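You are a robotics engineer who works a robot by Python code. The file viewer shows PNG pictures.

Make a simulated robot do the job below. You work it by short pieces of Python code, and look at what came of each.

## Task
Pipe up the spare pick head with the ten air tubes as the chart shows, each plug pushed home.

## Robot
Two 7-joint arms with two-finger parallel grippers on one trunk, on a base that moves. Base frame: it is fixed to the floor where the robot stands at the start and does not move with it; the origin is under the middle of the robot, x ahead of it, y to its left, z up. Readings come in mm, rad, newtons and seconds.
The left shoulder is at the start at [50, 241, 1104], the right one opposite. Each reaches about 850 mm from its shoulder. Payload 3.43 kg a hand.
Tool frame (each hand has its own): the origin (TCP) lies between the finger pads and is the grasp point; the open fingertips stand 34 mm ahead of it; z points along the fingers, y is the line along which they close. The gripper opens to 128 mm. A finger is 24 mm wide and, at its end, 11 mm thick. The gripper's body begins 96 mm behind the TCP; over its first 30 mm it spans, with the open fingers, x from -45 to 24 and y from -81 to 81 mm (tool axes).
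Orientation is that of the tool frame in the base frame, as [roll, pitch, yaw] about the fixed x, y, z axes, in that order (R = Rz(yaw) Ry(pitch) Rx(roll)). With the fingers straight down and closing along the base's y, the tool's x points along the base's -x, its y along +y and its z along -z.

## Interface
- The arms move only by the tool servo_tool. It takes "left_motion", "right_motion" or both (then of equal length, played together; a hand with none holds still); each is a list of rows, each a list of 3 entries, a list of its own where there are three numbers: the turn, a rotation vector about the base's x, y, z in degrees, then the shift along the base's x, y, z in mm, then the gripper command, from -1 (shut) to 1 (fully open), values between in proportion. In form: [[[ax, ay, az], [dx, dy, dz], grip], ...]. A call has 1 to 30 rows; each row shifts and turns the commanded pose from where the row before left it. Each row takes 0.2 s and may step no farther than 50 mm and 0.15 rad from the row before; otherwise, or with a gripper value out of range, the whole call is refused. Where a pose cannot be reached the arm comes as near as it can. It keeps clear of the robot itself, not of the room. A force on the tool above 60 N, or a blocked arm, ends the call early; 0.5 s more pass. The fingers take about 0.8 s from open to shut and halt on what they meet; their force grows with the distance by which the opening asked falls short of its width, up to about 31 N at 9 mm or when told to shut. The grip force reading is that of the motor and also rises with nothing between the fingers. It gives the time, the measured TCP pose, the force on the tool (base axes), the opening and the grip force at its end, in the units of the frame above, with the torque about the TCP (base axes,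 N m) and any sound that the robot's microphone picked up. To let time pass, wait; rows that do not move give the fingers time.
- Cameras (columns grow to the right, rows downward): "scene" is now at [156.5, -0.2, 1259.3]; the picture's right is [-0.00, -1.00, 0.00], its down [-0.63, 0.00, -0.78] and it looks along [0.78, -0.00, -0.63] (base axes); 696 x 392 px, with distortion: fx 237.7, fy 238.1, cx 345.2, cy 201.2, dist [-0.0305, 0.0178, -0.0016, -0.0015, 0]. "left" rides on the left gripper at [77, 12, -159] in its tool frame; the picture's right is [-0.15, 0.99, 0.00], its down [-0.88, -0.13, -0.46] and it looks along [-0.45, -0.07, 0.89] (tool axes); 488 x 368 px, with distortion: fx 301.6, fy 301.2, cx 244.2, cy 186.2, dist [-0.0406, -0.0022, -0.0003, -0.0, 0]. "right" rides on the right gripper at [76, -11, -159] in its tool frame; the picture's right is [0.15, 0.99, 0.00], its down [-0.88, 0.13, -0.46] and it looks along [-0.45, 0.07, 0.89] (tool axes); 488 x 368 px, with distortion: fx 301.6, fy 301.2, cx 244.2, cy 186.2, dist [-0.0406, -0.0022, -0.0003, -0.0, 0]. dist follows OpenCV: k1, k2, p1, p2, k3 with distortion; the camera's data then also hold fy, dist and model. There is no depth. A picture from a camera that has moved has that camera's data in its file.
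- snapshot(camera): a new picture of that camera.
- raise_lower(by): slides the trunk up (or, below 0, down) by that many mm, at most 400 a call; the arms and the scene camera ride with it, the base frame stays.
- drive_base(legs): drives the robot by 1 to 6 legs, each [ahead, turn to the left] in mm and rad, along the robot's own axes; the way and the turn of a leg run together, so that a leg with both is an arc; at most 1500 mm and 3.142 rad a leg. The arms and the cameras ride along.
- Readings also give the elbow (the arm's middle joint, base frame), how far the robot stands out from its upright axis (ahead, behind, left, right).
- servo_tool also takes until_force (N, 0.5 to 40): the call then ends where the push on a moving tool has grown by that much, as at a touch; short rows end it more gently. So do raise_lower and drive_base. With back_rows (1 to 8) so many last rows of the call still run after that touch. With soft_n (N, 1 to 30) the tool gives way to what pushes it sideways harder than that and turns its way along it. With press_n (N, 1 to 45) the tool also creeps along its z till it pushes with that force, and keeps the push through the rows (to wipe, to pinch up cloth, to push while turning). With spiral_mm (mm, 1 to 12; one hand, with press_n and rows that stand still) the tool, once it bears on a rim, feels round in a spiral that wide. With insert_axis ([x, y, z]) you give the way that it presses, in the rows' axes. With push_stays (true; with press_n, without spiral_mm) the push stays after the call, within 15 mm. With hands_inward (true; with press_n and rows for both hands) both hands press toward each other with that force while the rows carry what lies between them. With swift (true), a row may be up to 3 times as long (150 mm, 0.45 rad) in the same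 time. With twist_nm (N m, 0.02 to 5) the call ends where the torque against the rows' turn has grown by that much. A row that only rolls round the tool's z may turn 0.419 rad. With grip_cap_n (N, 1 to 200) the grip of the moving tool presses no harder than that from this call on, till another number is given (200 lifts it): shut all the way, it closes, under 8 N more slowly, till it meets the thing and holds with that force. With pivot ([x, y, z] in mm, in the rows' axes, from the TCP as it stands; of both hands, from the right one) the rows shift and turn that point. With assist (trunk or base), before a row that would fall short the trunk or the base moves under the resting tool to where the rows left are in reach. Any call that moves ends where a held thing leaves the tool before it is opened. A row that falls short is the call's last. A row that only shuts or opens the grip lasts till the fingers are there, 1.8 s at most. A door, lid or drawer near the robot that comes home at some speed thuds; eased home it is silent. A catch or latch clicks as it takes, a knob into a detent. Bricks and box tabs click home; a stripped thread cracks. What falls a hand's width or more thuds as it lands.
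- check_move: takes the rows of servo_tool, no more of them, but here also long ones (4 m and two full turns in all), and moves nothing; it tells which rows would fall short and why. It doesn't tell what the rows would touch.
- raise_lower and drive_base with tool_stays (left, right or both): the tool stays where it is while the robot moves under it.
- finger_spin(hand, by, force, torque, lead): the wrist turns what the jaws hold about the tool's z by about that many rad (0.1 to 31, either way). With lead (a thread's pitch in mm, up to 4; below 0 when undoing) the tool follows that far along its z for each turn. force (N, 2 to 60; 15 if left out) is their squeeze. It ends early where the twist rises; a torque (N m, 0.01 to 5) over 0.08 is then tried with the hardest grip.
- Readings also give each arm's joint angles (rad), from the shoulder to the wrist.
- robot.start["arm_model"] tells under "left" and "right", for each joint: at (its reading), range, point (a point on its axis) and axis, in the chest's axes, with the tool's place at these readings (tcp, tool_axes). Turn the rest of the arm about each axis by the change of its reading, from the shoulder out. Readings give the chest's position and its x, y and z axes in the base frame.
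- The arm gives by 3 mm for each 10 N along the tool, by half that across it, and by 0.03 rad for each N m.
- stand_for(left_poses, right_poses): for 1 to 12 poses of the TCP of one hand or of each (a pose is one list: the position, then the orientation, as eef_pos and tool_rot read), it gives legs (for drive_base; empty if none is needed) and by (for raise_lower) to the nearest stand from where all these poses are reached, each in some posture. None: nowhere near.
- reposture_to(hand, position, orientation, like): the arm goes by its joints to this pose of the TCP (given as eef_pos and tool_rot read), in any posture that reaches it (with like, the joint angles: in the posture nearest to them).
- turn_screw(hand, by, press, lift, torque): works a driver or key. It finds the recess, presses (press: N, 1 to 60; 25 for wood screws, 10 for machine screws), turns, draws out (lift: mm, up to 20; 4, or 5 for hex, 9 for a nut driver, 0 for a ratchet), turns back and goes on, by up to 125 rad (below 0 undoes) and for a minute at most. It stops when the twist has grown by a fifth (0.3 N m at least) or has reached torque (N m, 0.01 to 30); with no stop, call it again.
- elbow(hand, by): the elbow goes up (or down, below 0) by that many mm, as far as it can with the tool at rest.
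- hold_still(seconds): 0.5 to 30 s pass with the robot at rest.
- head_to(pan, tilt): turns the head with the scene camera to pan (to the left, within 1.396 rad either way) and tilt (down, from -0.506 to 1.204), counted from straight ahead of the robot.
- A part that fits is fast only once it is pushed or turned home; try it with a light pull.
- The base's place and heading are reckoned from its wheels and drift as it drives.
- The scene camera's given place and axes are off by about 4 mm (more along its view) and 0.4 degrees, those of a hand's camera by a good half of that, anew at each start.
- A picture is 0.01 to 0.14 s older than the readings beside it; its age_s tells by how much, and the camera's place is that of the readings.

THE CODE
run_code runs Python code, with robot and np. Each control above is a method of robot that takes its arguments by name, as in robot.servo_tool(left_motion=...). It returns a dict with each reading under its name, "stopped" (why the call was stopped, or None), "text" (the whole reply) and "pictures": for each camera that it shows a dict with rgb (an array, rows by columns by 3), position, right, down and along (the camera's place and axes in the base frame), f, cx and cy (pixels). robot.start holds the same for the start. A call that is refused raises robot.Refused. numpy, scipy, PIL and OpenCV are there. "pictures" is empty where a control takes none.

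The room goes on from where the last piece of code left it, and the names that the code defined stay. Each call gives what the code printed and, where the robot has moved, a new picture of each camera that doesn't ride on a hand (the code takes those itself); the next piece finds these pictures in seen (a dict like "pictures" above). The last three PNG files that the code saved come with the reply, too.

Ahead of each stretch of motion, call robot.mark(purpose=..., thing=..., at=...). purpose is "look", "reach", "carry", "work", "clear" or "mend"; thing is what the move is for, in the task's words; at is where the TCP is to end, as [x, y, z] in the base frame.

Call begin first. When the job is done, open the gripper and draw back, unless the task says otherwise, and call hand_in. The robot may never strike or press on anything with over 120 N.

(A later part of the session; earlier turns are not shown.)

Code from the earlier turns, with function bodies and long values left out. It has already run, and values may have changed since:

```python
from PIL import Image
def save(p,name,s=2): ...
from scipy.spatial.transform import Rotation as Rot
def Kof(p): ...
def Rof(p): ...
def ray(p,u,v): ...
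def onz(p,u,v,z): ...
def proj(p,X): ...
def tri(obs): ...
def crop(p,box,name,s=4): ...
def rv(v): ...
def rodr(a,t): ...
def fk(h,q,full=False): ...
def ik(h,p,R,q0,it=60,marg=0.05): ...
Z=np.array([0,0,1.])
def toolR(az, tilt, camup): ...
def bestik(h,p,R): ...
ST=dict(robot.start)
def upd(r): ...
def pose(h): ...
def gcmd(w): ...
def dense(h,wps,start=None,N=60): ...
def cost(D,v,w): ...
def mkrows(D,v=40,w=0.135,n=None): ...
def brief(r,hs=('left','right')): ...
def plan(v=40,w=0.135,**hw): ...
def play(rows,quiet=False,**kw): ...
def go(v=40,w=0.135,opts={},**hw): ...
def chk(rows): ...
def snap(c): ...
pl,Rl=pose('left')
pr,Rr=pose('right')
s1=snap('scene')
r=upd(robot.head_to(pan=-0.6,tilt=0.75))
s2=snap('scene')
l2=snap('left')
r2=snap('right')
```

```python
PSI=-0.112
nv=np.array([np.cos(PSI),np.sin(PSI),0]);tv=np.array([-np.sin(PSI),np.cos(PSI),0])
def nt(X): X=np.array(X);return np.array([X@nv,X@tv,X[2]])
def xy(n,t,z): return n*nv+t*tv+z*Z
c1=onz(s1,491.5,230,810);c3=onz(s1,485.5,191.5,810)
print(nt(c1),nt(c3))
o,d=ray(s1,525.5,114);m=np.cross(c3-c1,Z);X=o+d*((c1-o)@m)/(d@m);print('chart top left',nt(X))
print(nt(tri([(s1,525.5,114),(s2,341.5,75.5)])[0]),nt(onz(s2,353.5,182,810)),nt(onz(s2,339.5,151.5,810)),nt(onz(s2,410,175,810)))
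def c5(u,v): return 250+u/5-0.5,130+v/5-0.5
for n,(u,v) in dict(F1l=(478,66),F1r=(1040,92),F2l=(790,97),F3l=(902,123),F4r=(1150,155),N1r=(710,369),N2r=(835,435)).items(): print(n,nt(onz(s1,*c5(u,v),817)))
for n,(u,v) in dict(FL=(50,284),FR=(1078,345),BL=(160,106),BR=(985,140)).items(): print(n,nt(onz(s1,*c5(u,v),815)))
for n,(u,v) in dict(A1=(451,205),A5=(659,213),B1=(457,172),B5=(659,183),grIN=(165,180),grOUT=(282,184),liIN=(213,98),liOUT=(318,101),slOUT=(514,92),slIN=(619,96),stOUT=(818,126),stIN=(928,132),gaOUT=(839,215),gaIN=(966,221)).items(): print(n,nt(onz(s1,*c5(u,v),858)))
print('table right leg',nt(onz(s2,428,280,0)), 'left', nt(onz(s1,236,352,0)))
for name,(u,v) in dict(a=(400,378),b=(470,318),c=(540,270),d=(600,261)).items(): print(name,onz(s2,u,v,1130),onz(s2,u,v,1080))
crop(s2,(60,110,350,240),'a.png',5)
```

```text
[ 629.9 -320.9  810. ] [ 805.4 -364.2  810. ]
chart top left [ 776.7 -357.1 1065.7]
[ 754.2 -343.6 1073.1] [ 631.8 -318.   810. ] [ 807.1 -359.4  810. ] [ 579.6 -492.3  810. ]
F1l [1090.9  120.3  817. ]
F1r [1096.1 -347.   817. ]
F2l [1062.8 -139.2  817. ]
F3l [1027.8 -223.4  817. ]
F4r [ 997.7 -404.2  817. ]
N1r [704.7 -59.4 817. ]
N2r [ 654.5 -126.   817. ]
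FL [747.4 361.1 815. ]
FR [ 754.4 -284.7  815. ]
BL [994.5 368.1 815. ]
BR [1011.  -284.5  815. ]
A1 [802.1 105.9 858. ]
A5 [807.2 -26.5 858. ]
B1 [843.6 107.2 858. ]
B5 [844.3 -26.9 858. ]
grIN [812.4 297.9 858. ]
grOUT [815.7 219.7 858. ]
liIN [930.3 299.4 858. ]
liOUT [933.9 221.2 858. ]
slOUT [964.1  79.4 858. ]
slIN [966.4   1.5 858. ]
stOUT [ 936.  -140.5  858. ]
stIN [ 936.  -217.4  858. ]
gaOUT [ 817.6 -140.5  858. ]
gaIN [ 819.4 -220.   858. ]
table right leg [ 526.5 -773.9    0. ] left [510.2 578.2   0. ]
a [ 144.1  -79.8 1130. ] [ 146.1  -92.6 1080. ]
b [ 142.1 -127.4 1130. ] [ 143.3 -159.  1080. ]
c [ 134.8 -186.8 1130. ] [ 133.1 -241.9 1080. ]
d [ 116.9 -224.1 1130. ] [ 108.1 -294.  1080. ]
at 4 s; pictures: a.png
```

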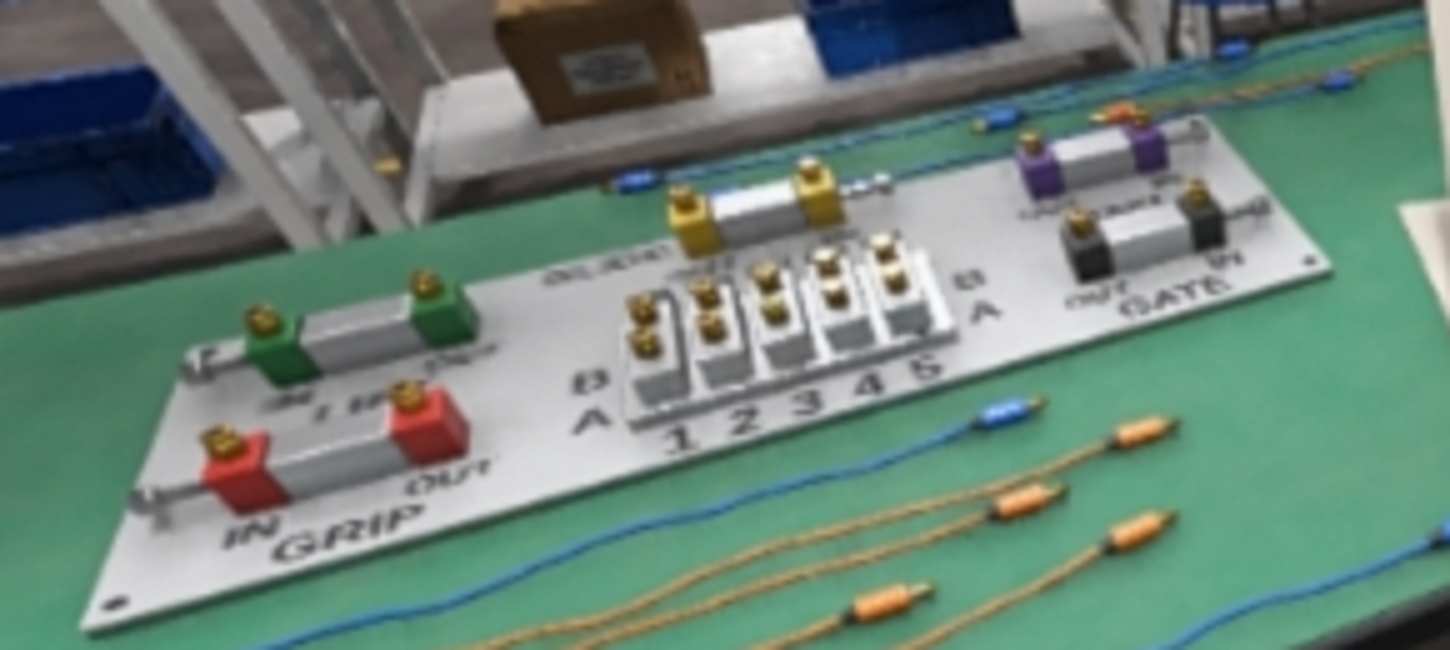

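```python
np.set_printoptions(precision=2,suppress=True,linewidth=160)
rows=plan(left=[([340,170,1010],toolR(-90,45,True),gcmd(30))])
chk(rows)
rows2=plan(left=[([340,170,1010],toolR(-45,45,True),gcmd(30))])
chk(rows2)
def pk(n,t,nose,tilt=45):
    R=toolR(np.degrees(PSI)+90*nose,tilt,True); return list(xy(n,t,843))+list(Rot.from_matrix(R).as_euler('xyz'))
for nm,ps in [('F1r',[pk(1096,-347,-1)]),('all',[pk(1096,-347,-1),pk(1063,-139,1),pk(1028,-223,1),pk(998,-404,-1)])]:
    r=robot.stand_for(left_poses=ps); print(nm,r['text'])
```

```text
14 rows: every row is in reach
19 rows: left hand would fall short: row 16, 17, 18 (row 16: joint 4 at its end (1 is at the shoulder); short by 8.0 mm and 0.122 rad; the last pose is in reach with the trunk moved by -100.0 mm; with assist the robot looks for a place from which the rows are in reach)
F1r legs: [[0.0, -0.464], [335.4, 0.0], [0.0, -1.107]]
by: -100.0
all legs: [[0.0, -0.464], [335.4, 0.0], [0.0, -1.107]]
by: -100.0
at 4 s; pictures: scene
```

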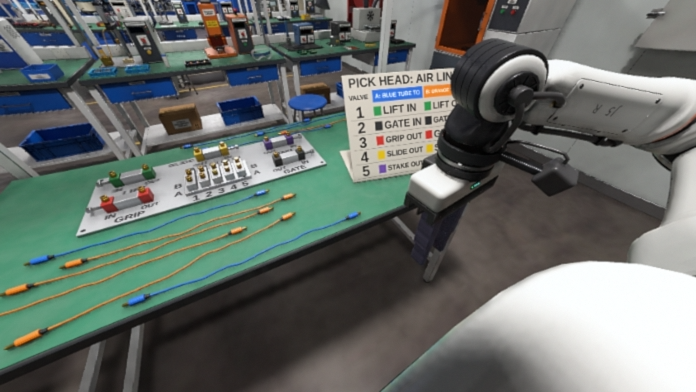

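```python
robot.mark(purpose='reach',thing='blue tube behind the pick head',at=[340,170,1010])
r=play(rows)
l3=snap('left');save(l3,'a.png',2.5)
print({k:v for k,v in l3.items() if k!='rgb'},r['stands out'],r['left_elbow'],r['chest position'])
```

```text
t 6.7 stopped None
left pos [338.6, 172.8, 1010.1] F [-0.1, 0.2, 0.1] w 30.7 gf 0.0 q [1.77, 1.39, -1.51, 2.2, -0.86, 1.17, -0.8]
left joints allow a turn about the tool's z of: [2.094, -3.84]
{'position': array([ 326.5,  229.8, 1178.9]), 'right': array([-0.99,  0.1 , -0.1 ]), 'down': array([ 0.12,  0.95, -0.3 ]), 'along': array([ 0.07, -0.31, -0.95]), 'f': 301.6, 'cx': 244.2, 'cy': 186.2, 'fy': 301.2, 'dist': array([-0.04, -0.  , -0.  , -0.  ,  0.  ]), 'model': 'radial', 'age_s': 0.031} [403.0, 280.0, 605.0, 608.0] [122.0, 539.1, 1122.5] [0.2, -0.2, 1105.4]
at 7 s; pictures: scene, a.png
```

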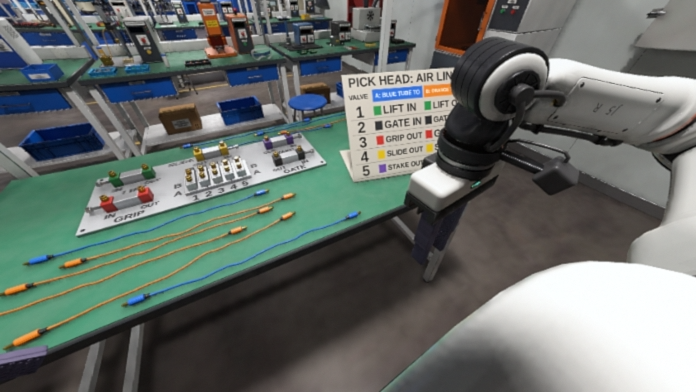

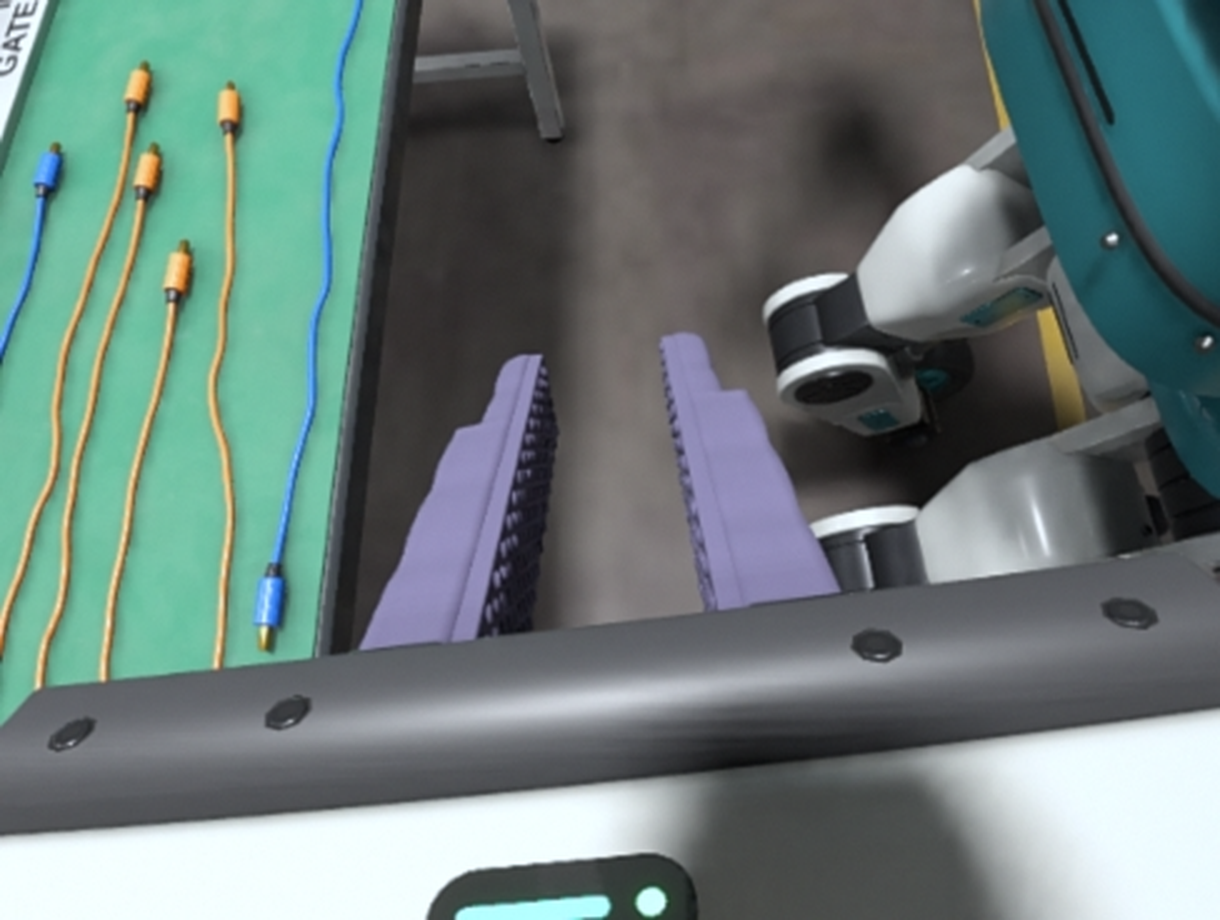

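```python
for nm,(u,v) in dict(teal1=(980,10),teal2=(1040,210),teal3=(1100,335),teal4=(1215,490),hipL=(1165,480),pelvis=(1050,260),pelvis2=(1095,400),thighL=(975,462),thighL2=(1060,435),kneeL=(815,530),kneeR=(768,310),wheelR=(935,378)).items():
    print(nm,[onz(l3,u/2.5-.5,v/2.5-.5,z).round().tolist() for z in (950,810,700,500,100)])
# near plugs: left cam vs scene
pl3={'N1r':(48,173),'N2r':(138,88),'N3r':(148,171),'N4r':(178,270),'N5r':(229,104),'N6l':(269,600)}
ps1={'N1r':(784,407),'N2r':(833,434),'N3r':(780,441),'N4r':(720,457),'N5r':(818,471),'N6l':(551,499)}
ps2={'N1r':(521,385),'N2r':(577,392),'N3r':(529,420),'N4r':(473,461),'N5r':(575,432),'N6l':(273,600)}
for k in pl3:
    X,e=tri([(l3,pl3[k][0]/2.5-.5,pl3[k][1]/2.5-.5),(s1,ps1[k][0]/2-.5,ps1[k][1]/2-.5),(s2,ps2[k][0]/2-.5,ps2[k][1]/2-.5)]);print(k,nt(X),e)
for (u,v) in [(272,565),(271,576),(267,624),(265,650),(255,600),(283,601)]: print(nt(onz(l3,u/2.5-.5,v/2.5-.5,817)))
for (u,v) in [(398,10),(355,330),(318,650)]: print('edge',nt(onz(l3,u/2.5-.5,v/2.5-.5,810)))
crop(l3,(80,210,140,270),'a.png',12)
```

```text
teal1 [[185.0, -8.0, 950.0], [99.0, -153.0, 810.0], [31.0, -267.0, 700.0], [-92.0, -475.0, 500.0], [-339.0, -890.0, 100.0]]
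teal2 [[189.0, 84.0, 950.0], [104.0, -6.0, 810.0], [38.0, -76.0, 700.0], [-82.0, -204.0, 500.0], [-323.0, -459.0, 100.0]]
teal3 [[183.0, 132.0, 950.0], [95.0, 73.0, 810.0], [26.0, 26.0, 700.0], [-99.0, -59.0, 500.0], [-350.0, -230.0, 100.0]]
teal4 [[164.0, 187.0, 950.0], [65.0, 161.0, 810.0], [-13.0, 140.0, 700.0], [-155.0, 102.0, 500.0], [-438.0, 27.0, 100.0]]
hipL [[178.0, 182.0, 950.0], [87.0, 153.0, 810.0], [15.0, 130.0, 700.0], [-115.0, 88.0, 500.0], [-374.0, 4.0, 100.0]]
pelvis [[191.0, 103.0, 950.0], [108.0, 26.0, 810.0], [43.0, -35.0, 700.0], [-76.0, -146.0, 500.0], [-313.0, -367.0, 100.0]]
pelvis2 [[191.0, 154.0, 950.0], [108.0, 108.0, 810.0], [43.0, 71.0, 700.0], [-76.0, 5.0, 500.0], [-313.0, -128.0, 100.0]]
thighL [[232.0, 169.0, 950.0], [174.0, 132.0, 810.0], [129.0, 103.0, 700.0], [46.0, 49.0, 500.0], [-119.0, -57.0, 100.0]]
thighL2 [[205.0, 164.0, 950.0], [130.0, 123.0, 810.0], [71.0, 92.0, 700.0], [-35.0, 34.0, 500.0], [-248.0, -81.0, 100.0]]
kneeL [[284.0, 184.0, 950.0], [258.0, 156.0, 810.0], [237.0, 134.0, 700.0], [200.0, 94.0, 500.0], [125.0, 14.0, 100.0]]
kneeR [[286.0, 108.0, 950.0], [261.0, 33.0, 810.0], [241.0, -25.0, 700.0], [206.0, -132.0, 500.0], [135.0, -345.0, 100.0]]
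wheelR [[238.0, 140.0, 950.0], [183.0, 85.0, 810.0], [141.0, 42.0, 700.0], [63.0, -37.0, 500.0], [-92.0, -194.0, 100.0]]
N1r [712.8  -58.42 815.15] [4.0, 3.3, 2.2]
N2r [ 663.73 -125.11  812.8 ] [4.4, 3.4, 2.2]
N3r [635.48 -50.5  817.2 ] [4.1, 2.3, 2.3]
N4r [594.11  27.45 820.47] [5.1, 2.7, 2.3]
N5r [586.55 -97.37 817.34] [5.6, 3.4, 2.5]
N6l [502.82 221.87 822.07] [6.1, 3.9, 2.3]
[513.8  201.34 817.  ]
[513.49 207.04 817.  ]
[512.01 231.37 817.  ]
[511.17 244.2  817.  ]
[520.41 219.37 817.  ]
[505.05 219.77 817.  ]
edge [ 489.51 -178.31  810.  ]
edge [488.37  64.38 810.  ]
edge [486.67 243.35 810.  ]
at 7 s; pictures: a.png
```

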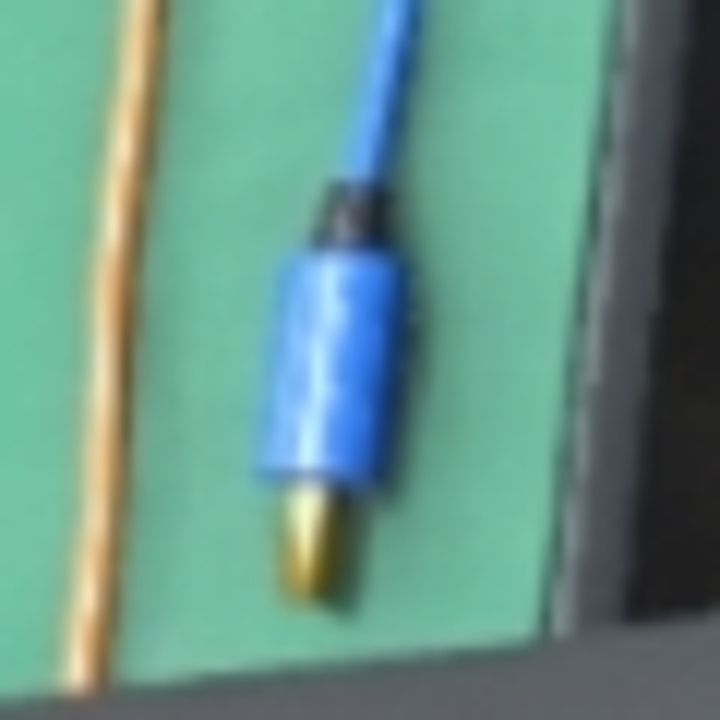

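```python
def Rz(a): return rodr(Z,a)
PSD=np.degrees(PSI)
def tochest(st,p,R):
    Rb=Rz(st[2]+PSI);c=xy(st[0],st[1],st[3]); return Rb.T@(p-c),Rb.T@R
def tcp_for(G,R,gx=-5.,gz=27.):   # G: grip point on the plug's axis; (gx,gz): its place in the tool frame
    return G-R@np.array([gx,0,gz])
picks=dict(F1r=(1100,-347,-1),F1l=(1097,120,1),F2l=(1068,-139,1),F3l=(1033,-223,1),F4r=(1003,-404,-1),F2r=(1058,-370,-1),F3r=(1028,-440,-1),F4l=(1010,62,1))
for st in [(255,-190,np.radians(-60),1080),(255,-230,np.radians(-60),1080),(260,-190,np.radians(-70),1080),(260,-190,np.radians(-70),1030)]:
    print(st)
    for k,(n,t,sg) in picks.items():
        row=[]
        for yaw in (0,8,16):
            R=toolR(PSD+sg*(90-yaw),45,True);p=tcp_for(xy(n,t,817),R)
            b=bestik('left',*tochest(st,p,R))
            row.append('      -       ' if b is None else 'J4 %.2f J6 %+.2f'%(b[0][3],b[0][5]))
        print('  ',k,' | '.join(row))
```

```text
(255, -190, np.float64(-1.0471975511965976), 1080)
   F1r       -        | J4 0.63 J6 +1.18 | J4 0.88 J6 +1.04
   F1l       -        | J4 0.67 J6 +1.51 | J4 0.91 J6 +1.45
   F2l       -        | J4 0.59 J6 +1.76 | J4 0.86 J6 -1.61
   F3l       -        | J4 0.53 J6 +1.84 | J4 0.82 J6 -1.64
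   F4r J4 1.17 J6 +0.93 | J4 1.32 J6 +0.79 | J4 1.45 J6 +0.72
   F2r J4 0.79 J6 +1.16 | J4 1.00 J6 +0.99 | J4 1.17 J6 +0.79
   F3r J4 0.93 J6 +1.04 | J4 1.11 J6 +0.89 | J4 1.26 J6 +0.72
   F4l J4 1.20 J6 +1.17 | J4 1.35 J6 +1.66 | J4 1.49 J6 +1.53
(255, -230, np.float64(-1.0471975511965976), 1080)
   F1r       -        | J4 0.65 J6 +1.25 | J4 0.91 J6 +0.94
   F1l       -        | J4 0.60 J6 +1.43 | J4 0.86 J6 +1.34
   F2l J4 0.35 J6 +1.75 | J4 0.74 J6 +1.76 | J4 0.97 J6 -1.60
   F3l J4 0.43 J6 +1.86 | J4 0.77 J6 +1.84 | J4 0.98 J6 -1.60
   F4r J4 1.21 J6 +0.92 | J4 1.36 J6 +0.77 | J4 1.49 J6 +0.62
   F2r J4 0.82 J6 +1.22 | J4 1.04 J6 +0.93 | J4 1.20 J6 +0.77
   F3r J4 1.00 J6 +1.03 | J4 1.18 J6 +0.84 | J4 1.32 J6 +0.76
   F4l J4 1.19 J6 +1.59 | J4 1.34 J6 +1.46 | J4 1.48 J6 +1.34
(260, -190, np.float64(-1.2217304763960306), 1080)
   F1r J4 0.50 J6 +1.30 | J4 0.82 J6 +1.00 | J4 1.03 J6 +0.80
   F1l J4 0.42 J6 +1.47 | J4 0.77 J6 +1.18 | J4 0.98 J6 +1.22
   F2l J4 0.62 J6 +1.82 | J4 0.89 J6 +1.82 | J4 1.08 J6 +1.25
   F3l J4 0.66 J6 +1.90 | J4 0.90 J6 +1.89 | J4 1.09 J6 +1.35
   F4r J4 1.30 J6 +0.81 | J4 1.44 J6 +0.65 | J4 1.56 J6 +0.52
   F2r J4 0.96 J6 +1.01 | J4 1.14 J6 +0.83 | J4 1.29 J6 +0.66
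   F3r J4 1.11 J6 +0.89 | J4 1.27 J6 +0.71 | J4 1.40 J6 +0.58
   F4l J4 1.28 J6 +1.22 | J4 1.43 J6 +1.40 | J4 1.55 J6 +1.34
(260, -190, np.float64(-1.2217304763960306), 1030)
   F1r J4 0.57 J6 +1.36 | J4 0.86 J6 +1.09 | J4 1.06 J6 +0.92
   F1l J4 0.50 J6 +1.39 | J4 0.81 J6 +1.21 | J4 1.02 J6 +1.30
   F2l J4 0.68 J6 +1.92 | J4 0.92 J6 +1.41 | J4 1.12 J6 +1.30
   F3l       -        | J4 0.93 J6 -1.63 | J4 1.12 J6 -1.57
   F4r J4 1.33 J6 +0.92 | J4 1.47 J6 +0.78 | J4 1.59 J6 +0.67
   F2r J4 0.99 J6 +1.10 | J4 1.17 J6 +0.94 | J4 1.32 J6 +0.80
   F3r J4 1.14 J6 +0.99 | J4 1.30 J6 +0.84 | J4 1.43 J6 +0.72
   F4l J4 1.31 J6 +1.49 | J4 1.45 J6 +1.43 | J4 1.58 J6 +1.38
at 7 s; pictures: none, as the robot has not moved
```

```python
robot.mark(purpose='reach',thing='blue tube behind the pick head',at=[float(x) for x in xy(542,-222,1010)])
r=upd(robot.drive_base(legs=[[0,-0.27],[212,-0.64]]));brief(r)
print(r['robot x, y, heading'],r['chest position'],r['chest axes'],r['stands out'])
l4=snap('left');save(l4,'a.png',2.5)
s4=snap('scene');save(s4,'b.png',2)
print(nt(r['chest position']),nt(r['left_eef_pos']))
```

```text
t 10.0 stopped None
left pos [512.6, -280.9, 1009.3] F [-0.4, 0.0, 0.0] w 30.7 gf 0.1 q [1.76, 1.39, -1.52, 2.2, -0.85, 1.17, -0.81]
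right pos [88.7, -501.7, 950.8] F [-0.2, -0.1, 0.4] w 35.4 gf 0.0 q [1.79, 1.46, -1.42, 2.49, -1.25, 1.77, -2.07]

[173.9, -114.0, -0.922] [169.7, -113.6, 1106.1] [[0.603, -0.7977, -0.0002], [0.7977, 0.603, 0.0001], [0.0, -0.0002, 1.0]] [404.0, 280.0, 605.0, 608.0]
[ 181.33  -93.92 1106.1 ] [ 540.78 -221.85 1009.3 ]
at 10 s; pictures: scene, a.png, b.png
```

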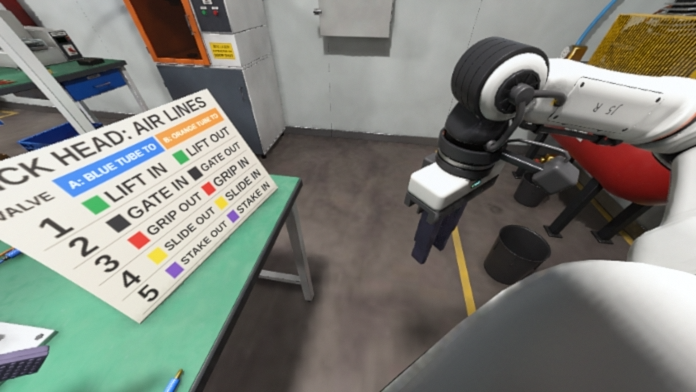

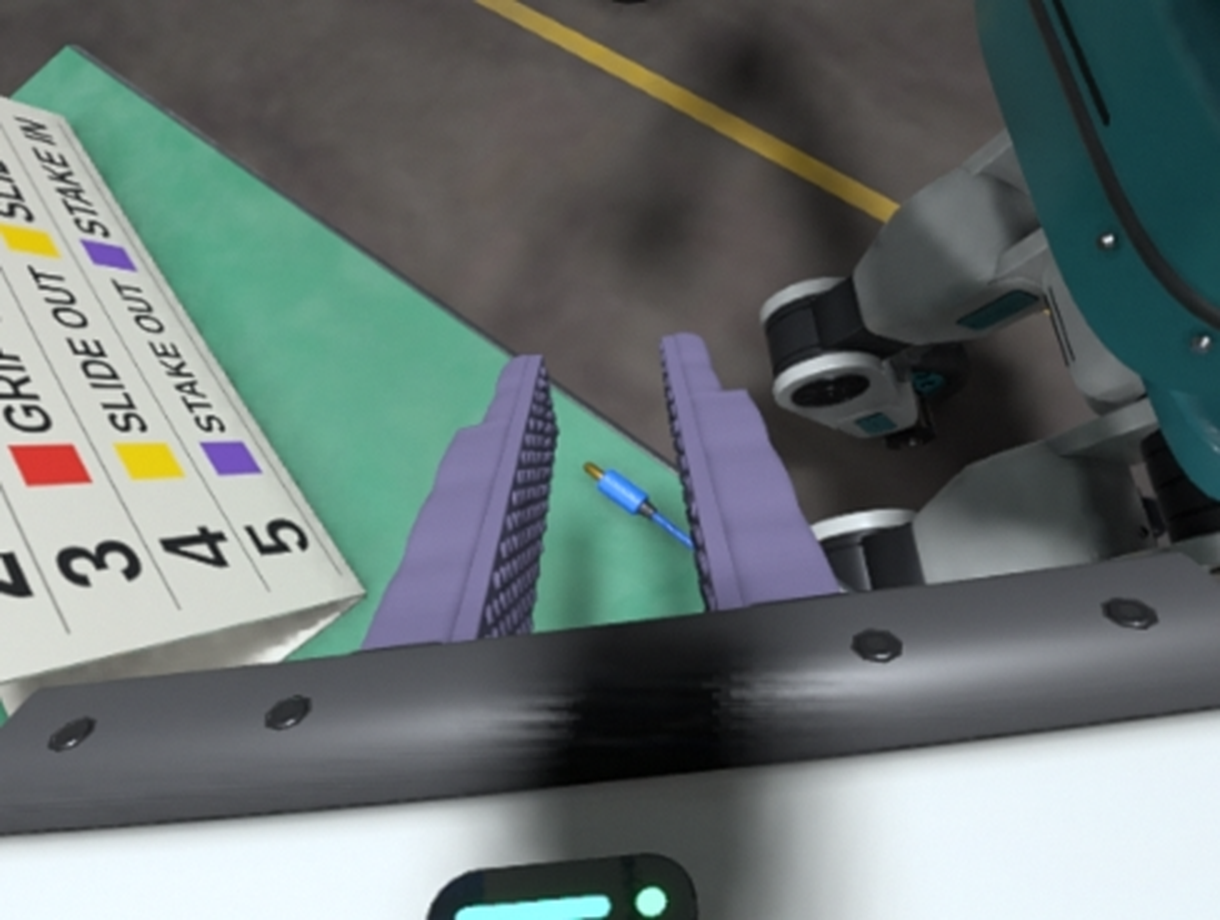

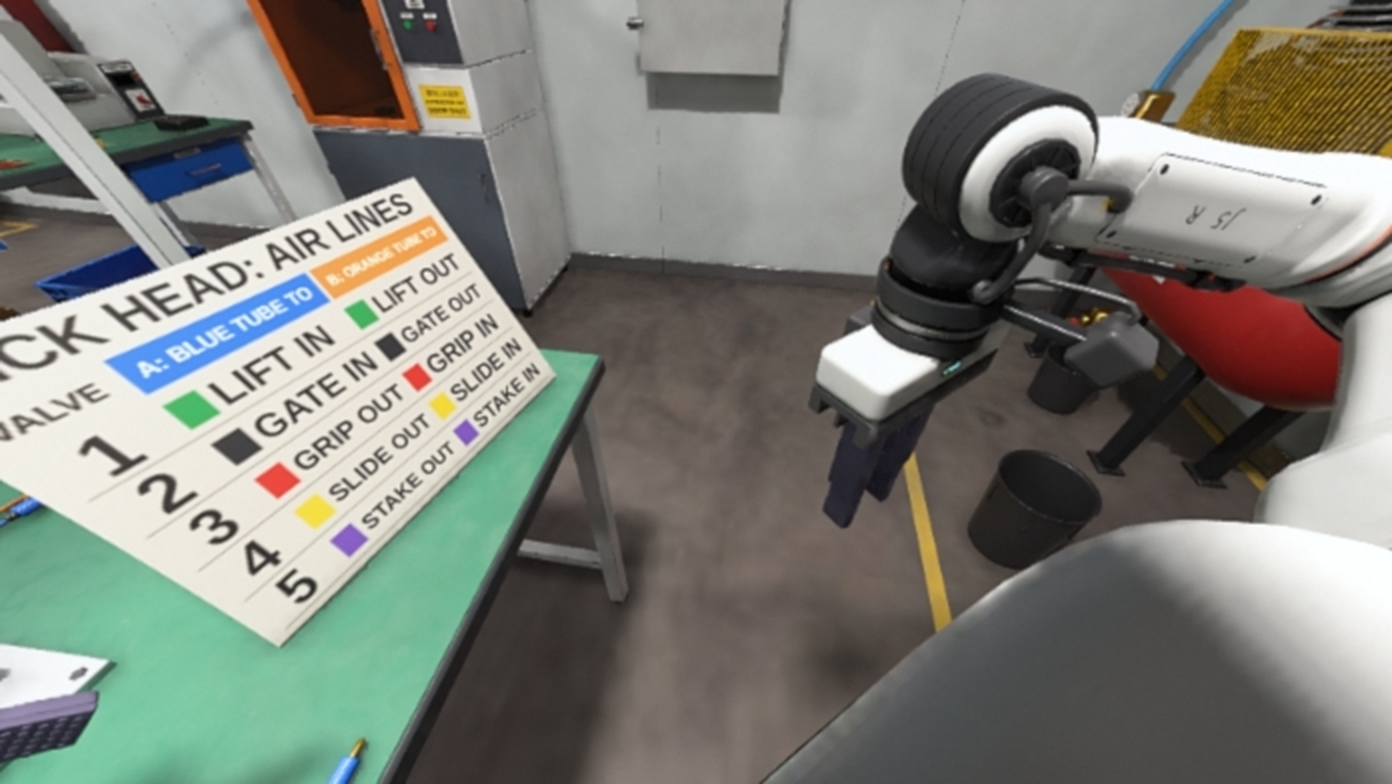

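```python
def TR(az,tilt=45,up=True): return toolR(PSD+az,tilt,up)
tgt=xy(870,60,990)
rows=plan(left=[(xy(700,-60,1010),TR(-110),None),(tgt,TR(-90),1.0)])
chk(rows)
robot.mark(purpose='reach',thing='blue tube behind the pick head',at=[float(x) for x in tgt])
r=play(rows)
r=upd(robot.head_to(pan=1.1,tilt=0.8))
print(nt(r['chest position']),nt(r['left_eef_pos']),nt(r['left_elbow']),r['chest axes'])
l5=snap('left');save(l5,'a.png',3)
s5=snap('scene');save(s5,'b.png',2)
```

```text
12 rows: every row is in reach
t 12.8 stopped None
left pos [872.2, -38.0, 991.3] F [-0.1, 0.8, 0.0] w 127.5 gf 0.1 q [1.73, 1.8, -1.5, 1.25, -0.92, 1.54, -1.24]
left joints allow a turn about the tool's z of: [1.745, -4.363]
[ 183.18  -95.12 1105.8 ] [870.98  59.72 991.1 ] [ 579.2  281.2 1100.4] [[0.6027, -0.798, 0.0], [0.798, 0.6027, 0.0], [0.0, 0.0, 1.0]]
at 15 s; pictures: scene, a.png, b.png
```

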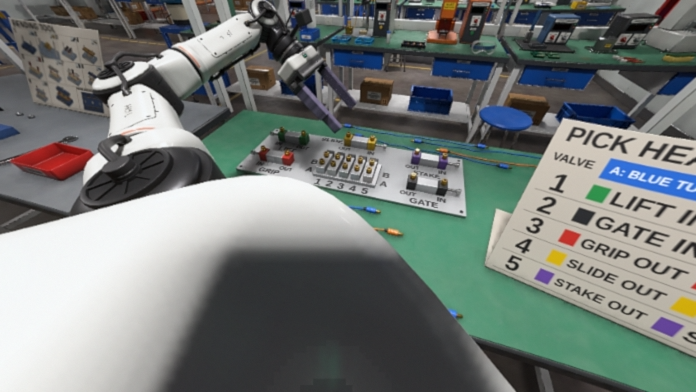

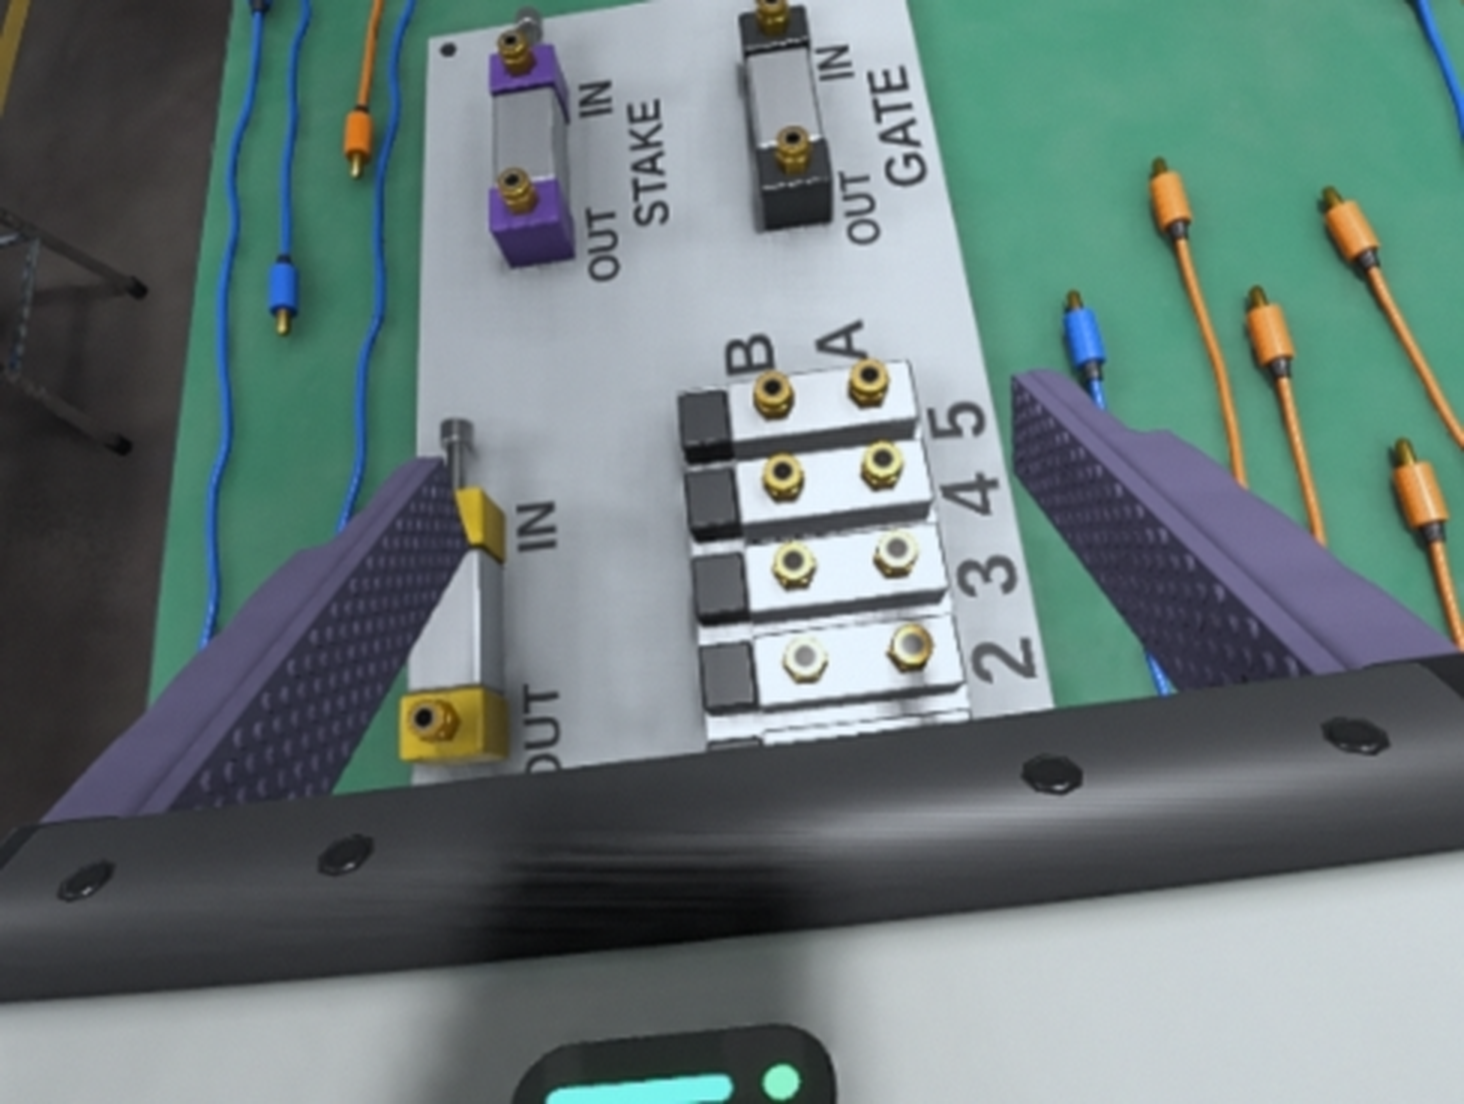

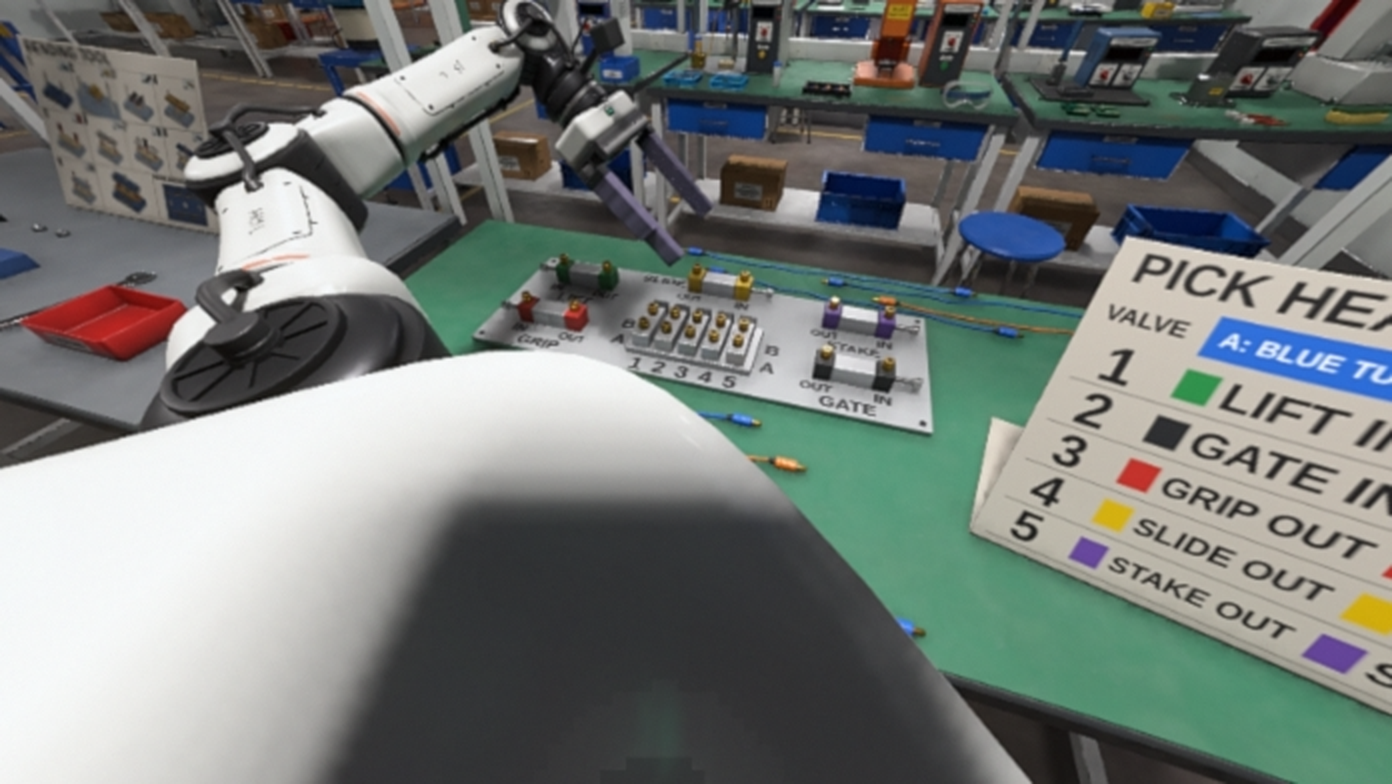

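```python
def u3(u,v,s=3): return (u+.5)/s-.5,(v+.5)/s-.5
L5=dict(B5=(772,388),A5=(870,377),B4=(782,472),A4=(884,461),B3=(792,562),A3=(898,550),B2=(804,659),A2=(914,647),slOUT=(423,718),stOUT=(512,183),stIN=(511,41),gaOUT=(793,139))
S5=dict(B5=(744,322),A5=(739,340),slOUT=(697,268),stOUT=(834,302),stIN=(891,308),gaOUT=(827,349))
for k in L5:
    print(k,nt(onz(l5,*u3(*L5[k]),858)), nt(tri([(l5,*u3(*L5[k])),(s5,*u3(*S5[k],2))])[0]) if k in S5 else '')
for k,a,b in [('F2l',(283,287),(834,281)),('F3l',(358,130),(886,300)),('N1r',(1083,335),(742,420)),('N2r',(1170,200),(788,464))]:
    X,e=tri([(l5,*u3(*a)),(s5,*u3(*b,2))]);print(k,nt(onz(l5,*u3(*a),817)),nt(X),e)
for k,a in dict(F4tube=(378,270),F4tube2=(345,525),F4tube3=(395,130),F1tube=(222,300),F1r=(258,4),plateB=(418,400),plateF=(990,400),tabB=(190,400)).items(): print(k,nt(onz(l5,*u3(*a),812)))
print(ST['robot x, y, heading'],nt(list(ST['robot x, y, heading'][:2])+[0]))
print('edge',nt(onz(s5,*u3(950,672,2),810)),nt(onz(s5,*u3(1200,775,2),810)),nt(onz(l4,*u3(80,47,2.5),810)),nt(onz(l4,*u3(670,462,2.5),810)))
```

```text
B5 [858.18 -46.53 858.  ] [856.33 -43.23 856.04]
A5 [821.78 -45.42 858.  ] [819.43 -44.38 852.07]
B4 [858.55 -12.27 858.  ] 
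A4 [821.93 -11.22 858.  ] 
B3 [859.15  21.99 858.  ] 
A3 [822.32  22.6  858.  ] 
B2 [859.33  56.56 858.  ] 
A2 [822.42  57.07 858.  ] 
slOUT [992.42  61.18 858.  ] [994.48  63.55 846.55]
stOUT [ 955.44 -160.67  858.  ] [ 954.74 -161.42  850.42]
stIN [ 954.59 -241.37  858.  ] [ 953.99 -241.61  854.34]
gaOUT [ 836.1  -160.13  858.  ] [ 834.24 -160.4   852.47]
F2l [1082.3  -160.29  817.  ] [1081.91 -159.4   811.54] [4.6, 4.6]
F3l [1048.4  -248.77  817.  ] [1047.26 -247.58  811.94] [4.9, 4.9]
N1r [726.31 -73.67 817.  ] [720.17 -74.67 805.59] [5.3, 5.3]
N2r [ 674.02 -134.44  817.  ] [ 666.64 -139.61  804.85] [3.5, 3.5]
F4tube [1037.23 -164.98  812.  ]
F4tube2 [1048.56  -35.31  812.  ]
F4tube3 [1031.11 -249.68  812.  ]
F1tube [1117.21 -162.85  812.  ]
F1r [1115.79 -360.55  812.  ]
plateB [1016.11  -91.11  812.  ]
plateF [768.63 -52.03 812.  ]
tabB [1128.49 -109.65  812.  ]
[174.1, -114.2, -0.922] [185.77 -94.03   0.  ]
edge [ 479.9  -301.15  810.  ] [ 460.62 -470.53  810.  ] [ 482.09 -784.47  810.  ] [ 487.87 -252.17  810.  ]
at 15 s; pictures: none, as the robot has not moved
```

```python
robot.mark(purpose='reach',thing='blue tube behind the pick head',at=[float(x) for x in tgt])
r=upd(robot.drive_base(legs=[[152,-0.305],[0,-0.115]],tool_stays='left'));brief(r)
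print(r['robot x, y, heading'],nt(r['chest position']),nt(r['left_eef_pos']),nt(r['left_elbow']),r['chest axes'],r['stands out'])
l6=snap('left');save(l6,'a.png',3)
s6=snap('scene');save(s6,'b.png',2)
```

```text
t 20.2 stopped None
left pos [871.1, -38.6, 991.8] F [-0.3, -0.7, -0.5] w 127.5 gf 0.1 q [1.67, 2.56, -1.27, 1.07, -1.0, 1.99, -1.61]
right pos [16.5, -573.2, 951.1] F [0.1, -0.2, 0.8] w 35.4 gf 0.1 q [1.79, 1.46, -1.4, 2.49, -1.25, 1.78, -2.07]
cut short: leg 2
[245.0, -248.7, -1.327] [ 270.8  -221.92 1102.3 ] [869.96  59.   991.8 ] [ 599.16  115.39 1083.3 ] [[0.243, -0.97, -0.0001], [0.97, 0.243, -0.0002], [0.0002, 0.0, 1.0]] [306.0, 280.0, 767.0, 608.0]
at 20 s; pictures: scene, a.png, b.png
```

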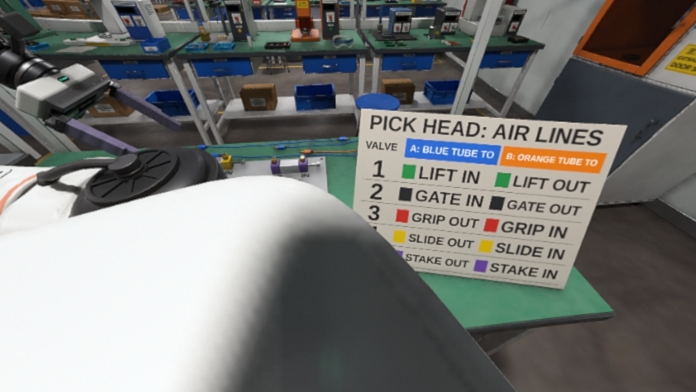

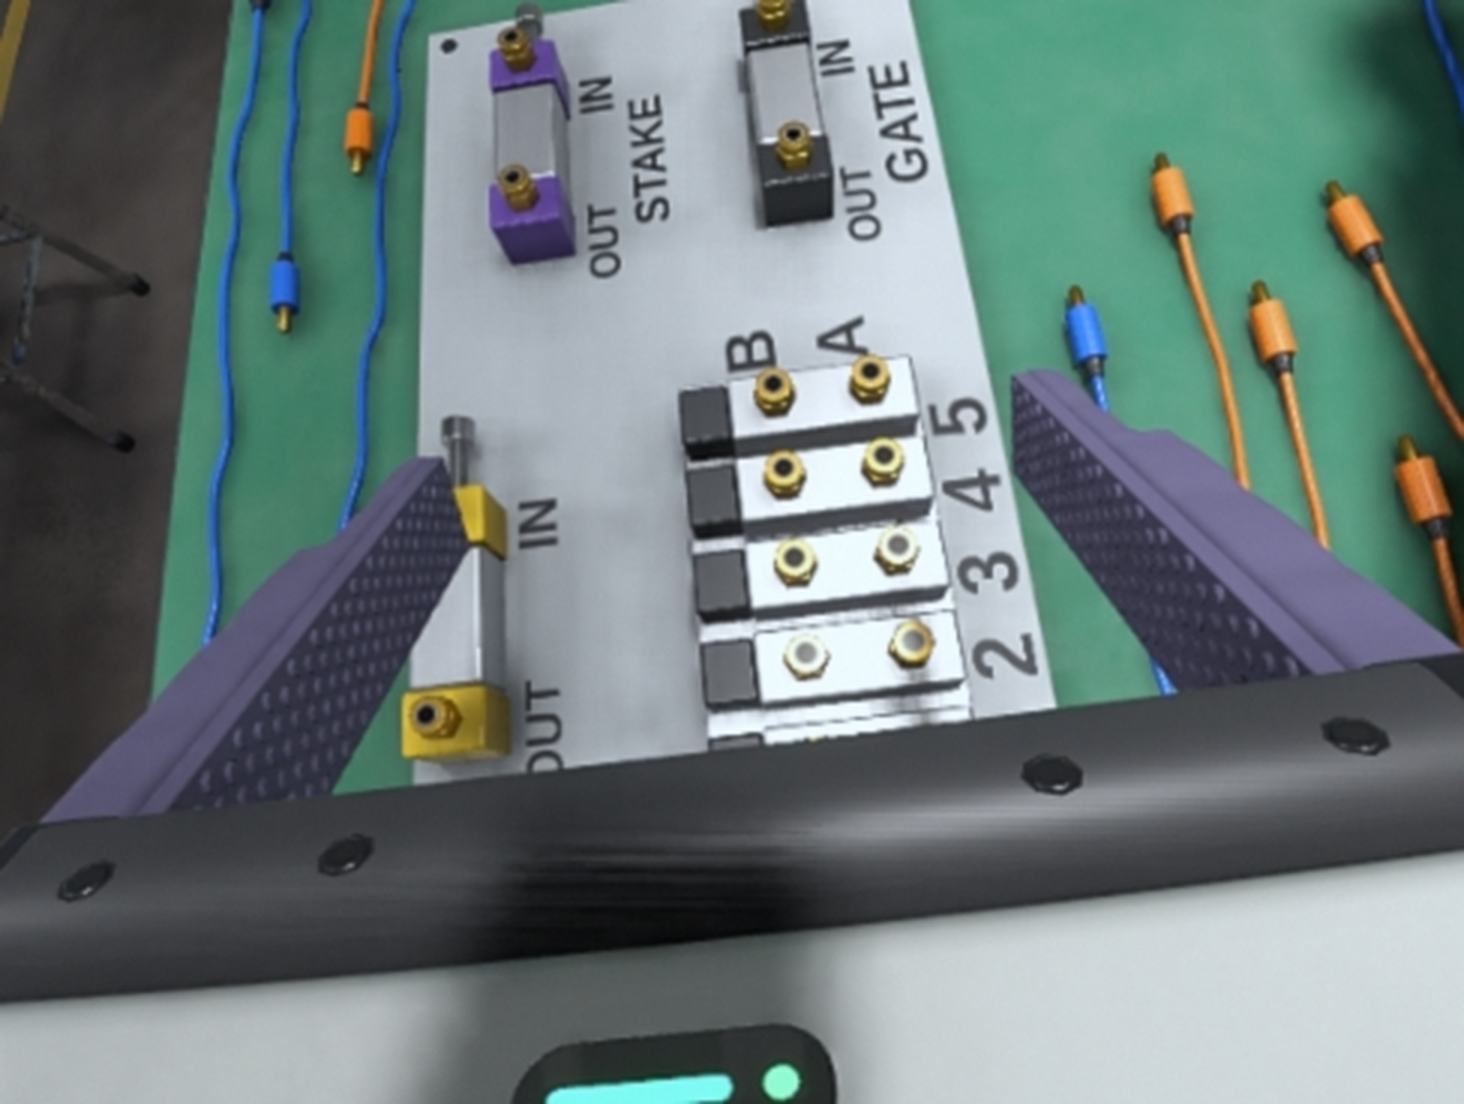

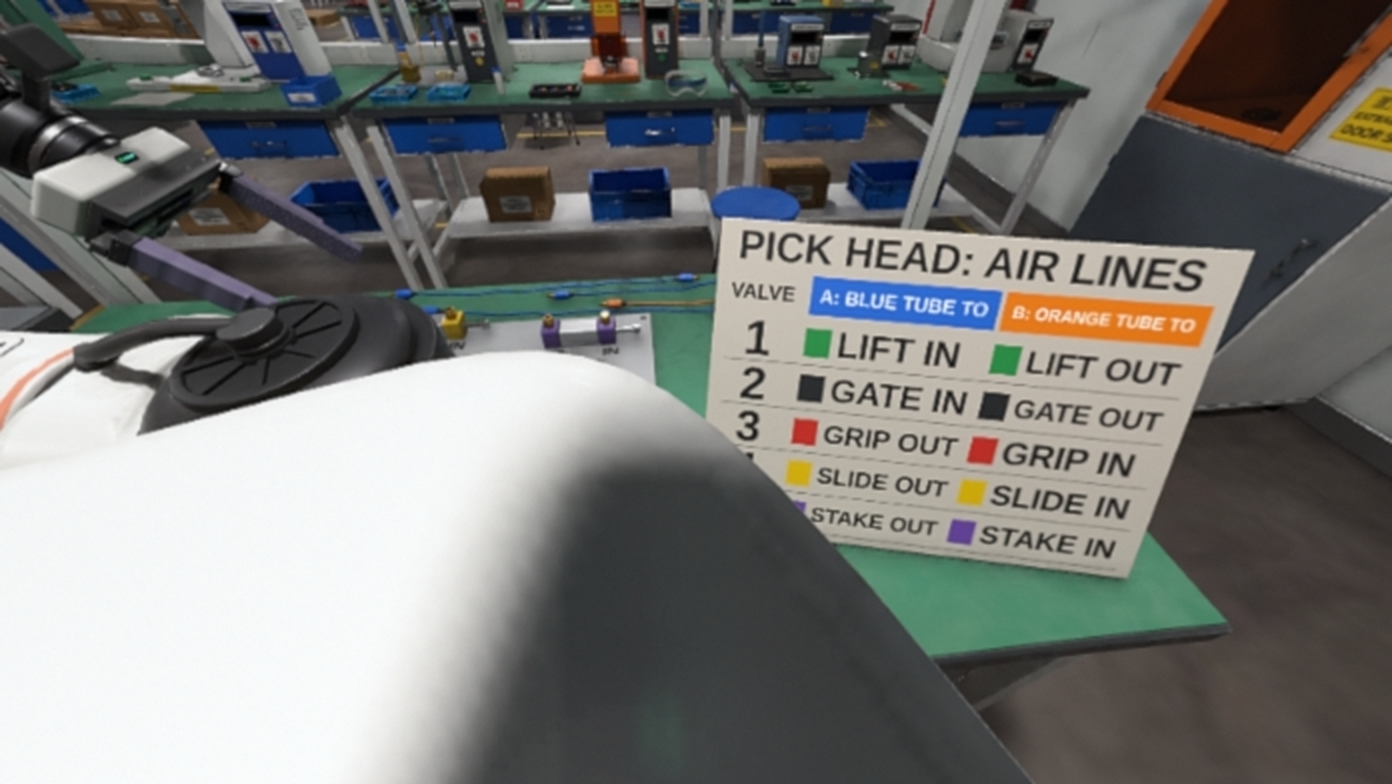

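```python
print('F4r',nt(onz(s5,*u3(1008,331,2),812)),'F3l',nt(onz(s5,*u3(886,300,2),812)),'F4l?',nt(onz(s5,*u3(713,270,2),812)),'F1r',nt(onz(s5,*u3(963,292,2),812)),nt(onz(s6,*u3(686,277,2),812)),'F1l',nt(onz(s5,*u3(694,252,2),812)),nt(onz(s6,*u3(403,294,2),812)))
print('chart',nt(tri([(s5,*u3(1128,238,2)),(s6,*u3(722,218,2))])[0]),nt(onz(s5,*u3(971,531,2),806)),nt(onz(s5,*u3(992,419,2),806)))
GX,GZ=-7.76,29.76
def grasp_pose(G,az,tilt=45):
    R=TR(az,tilt,True); return G-R@np.array([GX,0,GZ]),R
p,R=grasp_pose(xy(1020,-420,815),-90)
hov=p+Z*70
rows=plan(left=[(xy(950,-130,975),TR(-90),0.3),(hov,R,gcmd(40))]);chk(rows)
print(nt(hov))
crop(s5,(330,110,560,190),'a.png',6)
```

```text
F4r [1005.92 -426.26  812.  ] F3l [1039.04 -243.96  812.  ] F4l? [1048.66   53.85  812.  ] F1r [1102.06 -370.42  812.  ] [1101.99 -371.06  812.  ] F1l [1101.4   104.28  812.  ] [1104.78  102.56  812.  ]
chart [ 767.02 -367.7  1068.41] [ 629.55 -334.78  806.  ] [ 807.66 -378.95  806.  ]
14 rows: every row is in reach
[1020.   -404.44  911.53]
at 20 s; pictures: scene, a.png
```

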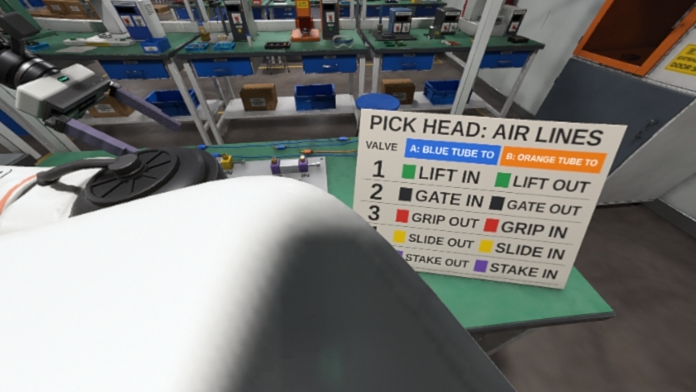

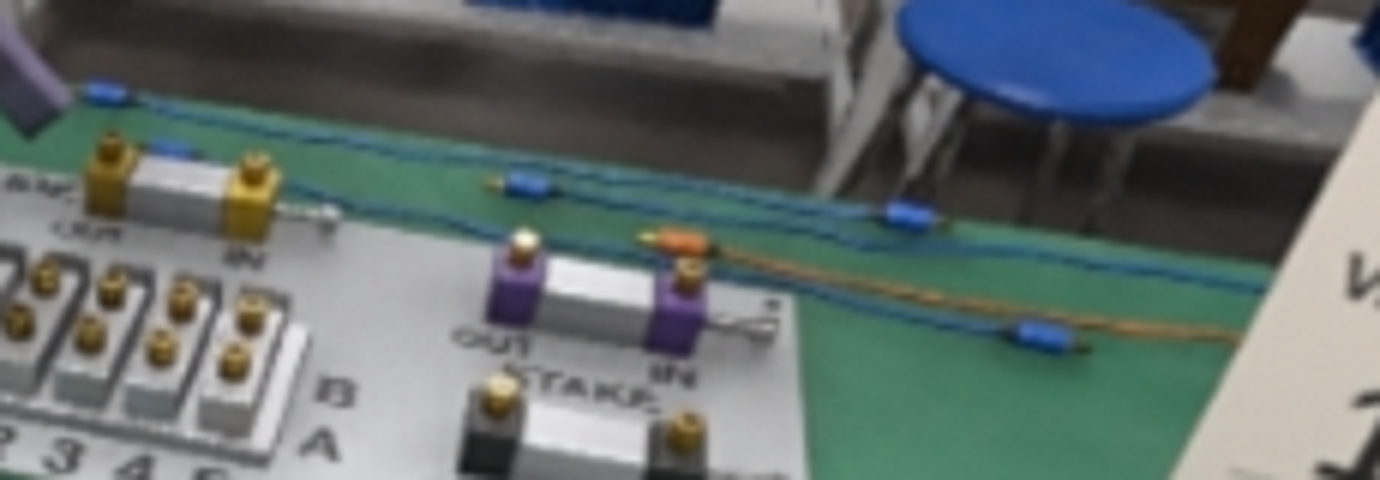

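```python
robot.mark(purpose='reach',thing='blue tube (valve 5 A), first plug',at=[float(x) for x in p])
r=play(rows)
print(nt(r['left_eef_pos']),nt(r['left_elbow']),nt(r['chest position']))
l7=snap('left');save(l7,'a.png',3)
```

```text
t 23.5 stopped None
left pos [968.0, -517.2, 910.6] F [0.3, 0.9, 0.2] w 40.0 gf 0.0 q [1.82, 1.75, -1.85, 1.3, -0.96, 1.02, -1.0]
left joints allow a turn about the tool's z of: [1.92, -4.014]
[1019.74 -405.77  910.6 ] [ 793.23  -41.71 1092.9 ] [ 269.82 -220.32 1106.  ]
at 24 s; pictures: scene, a.png
```

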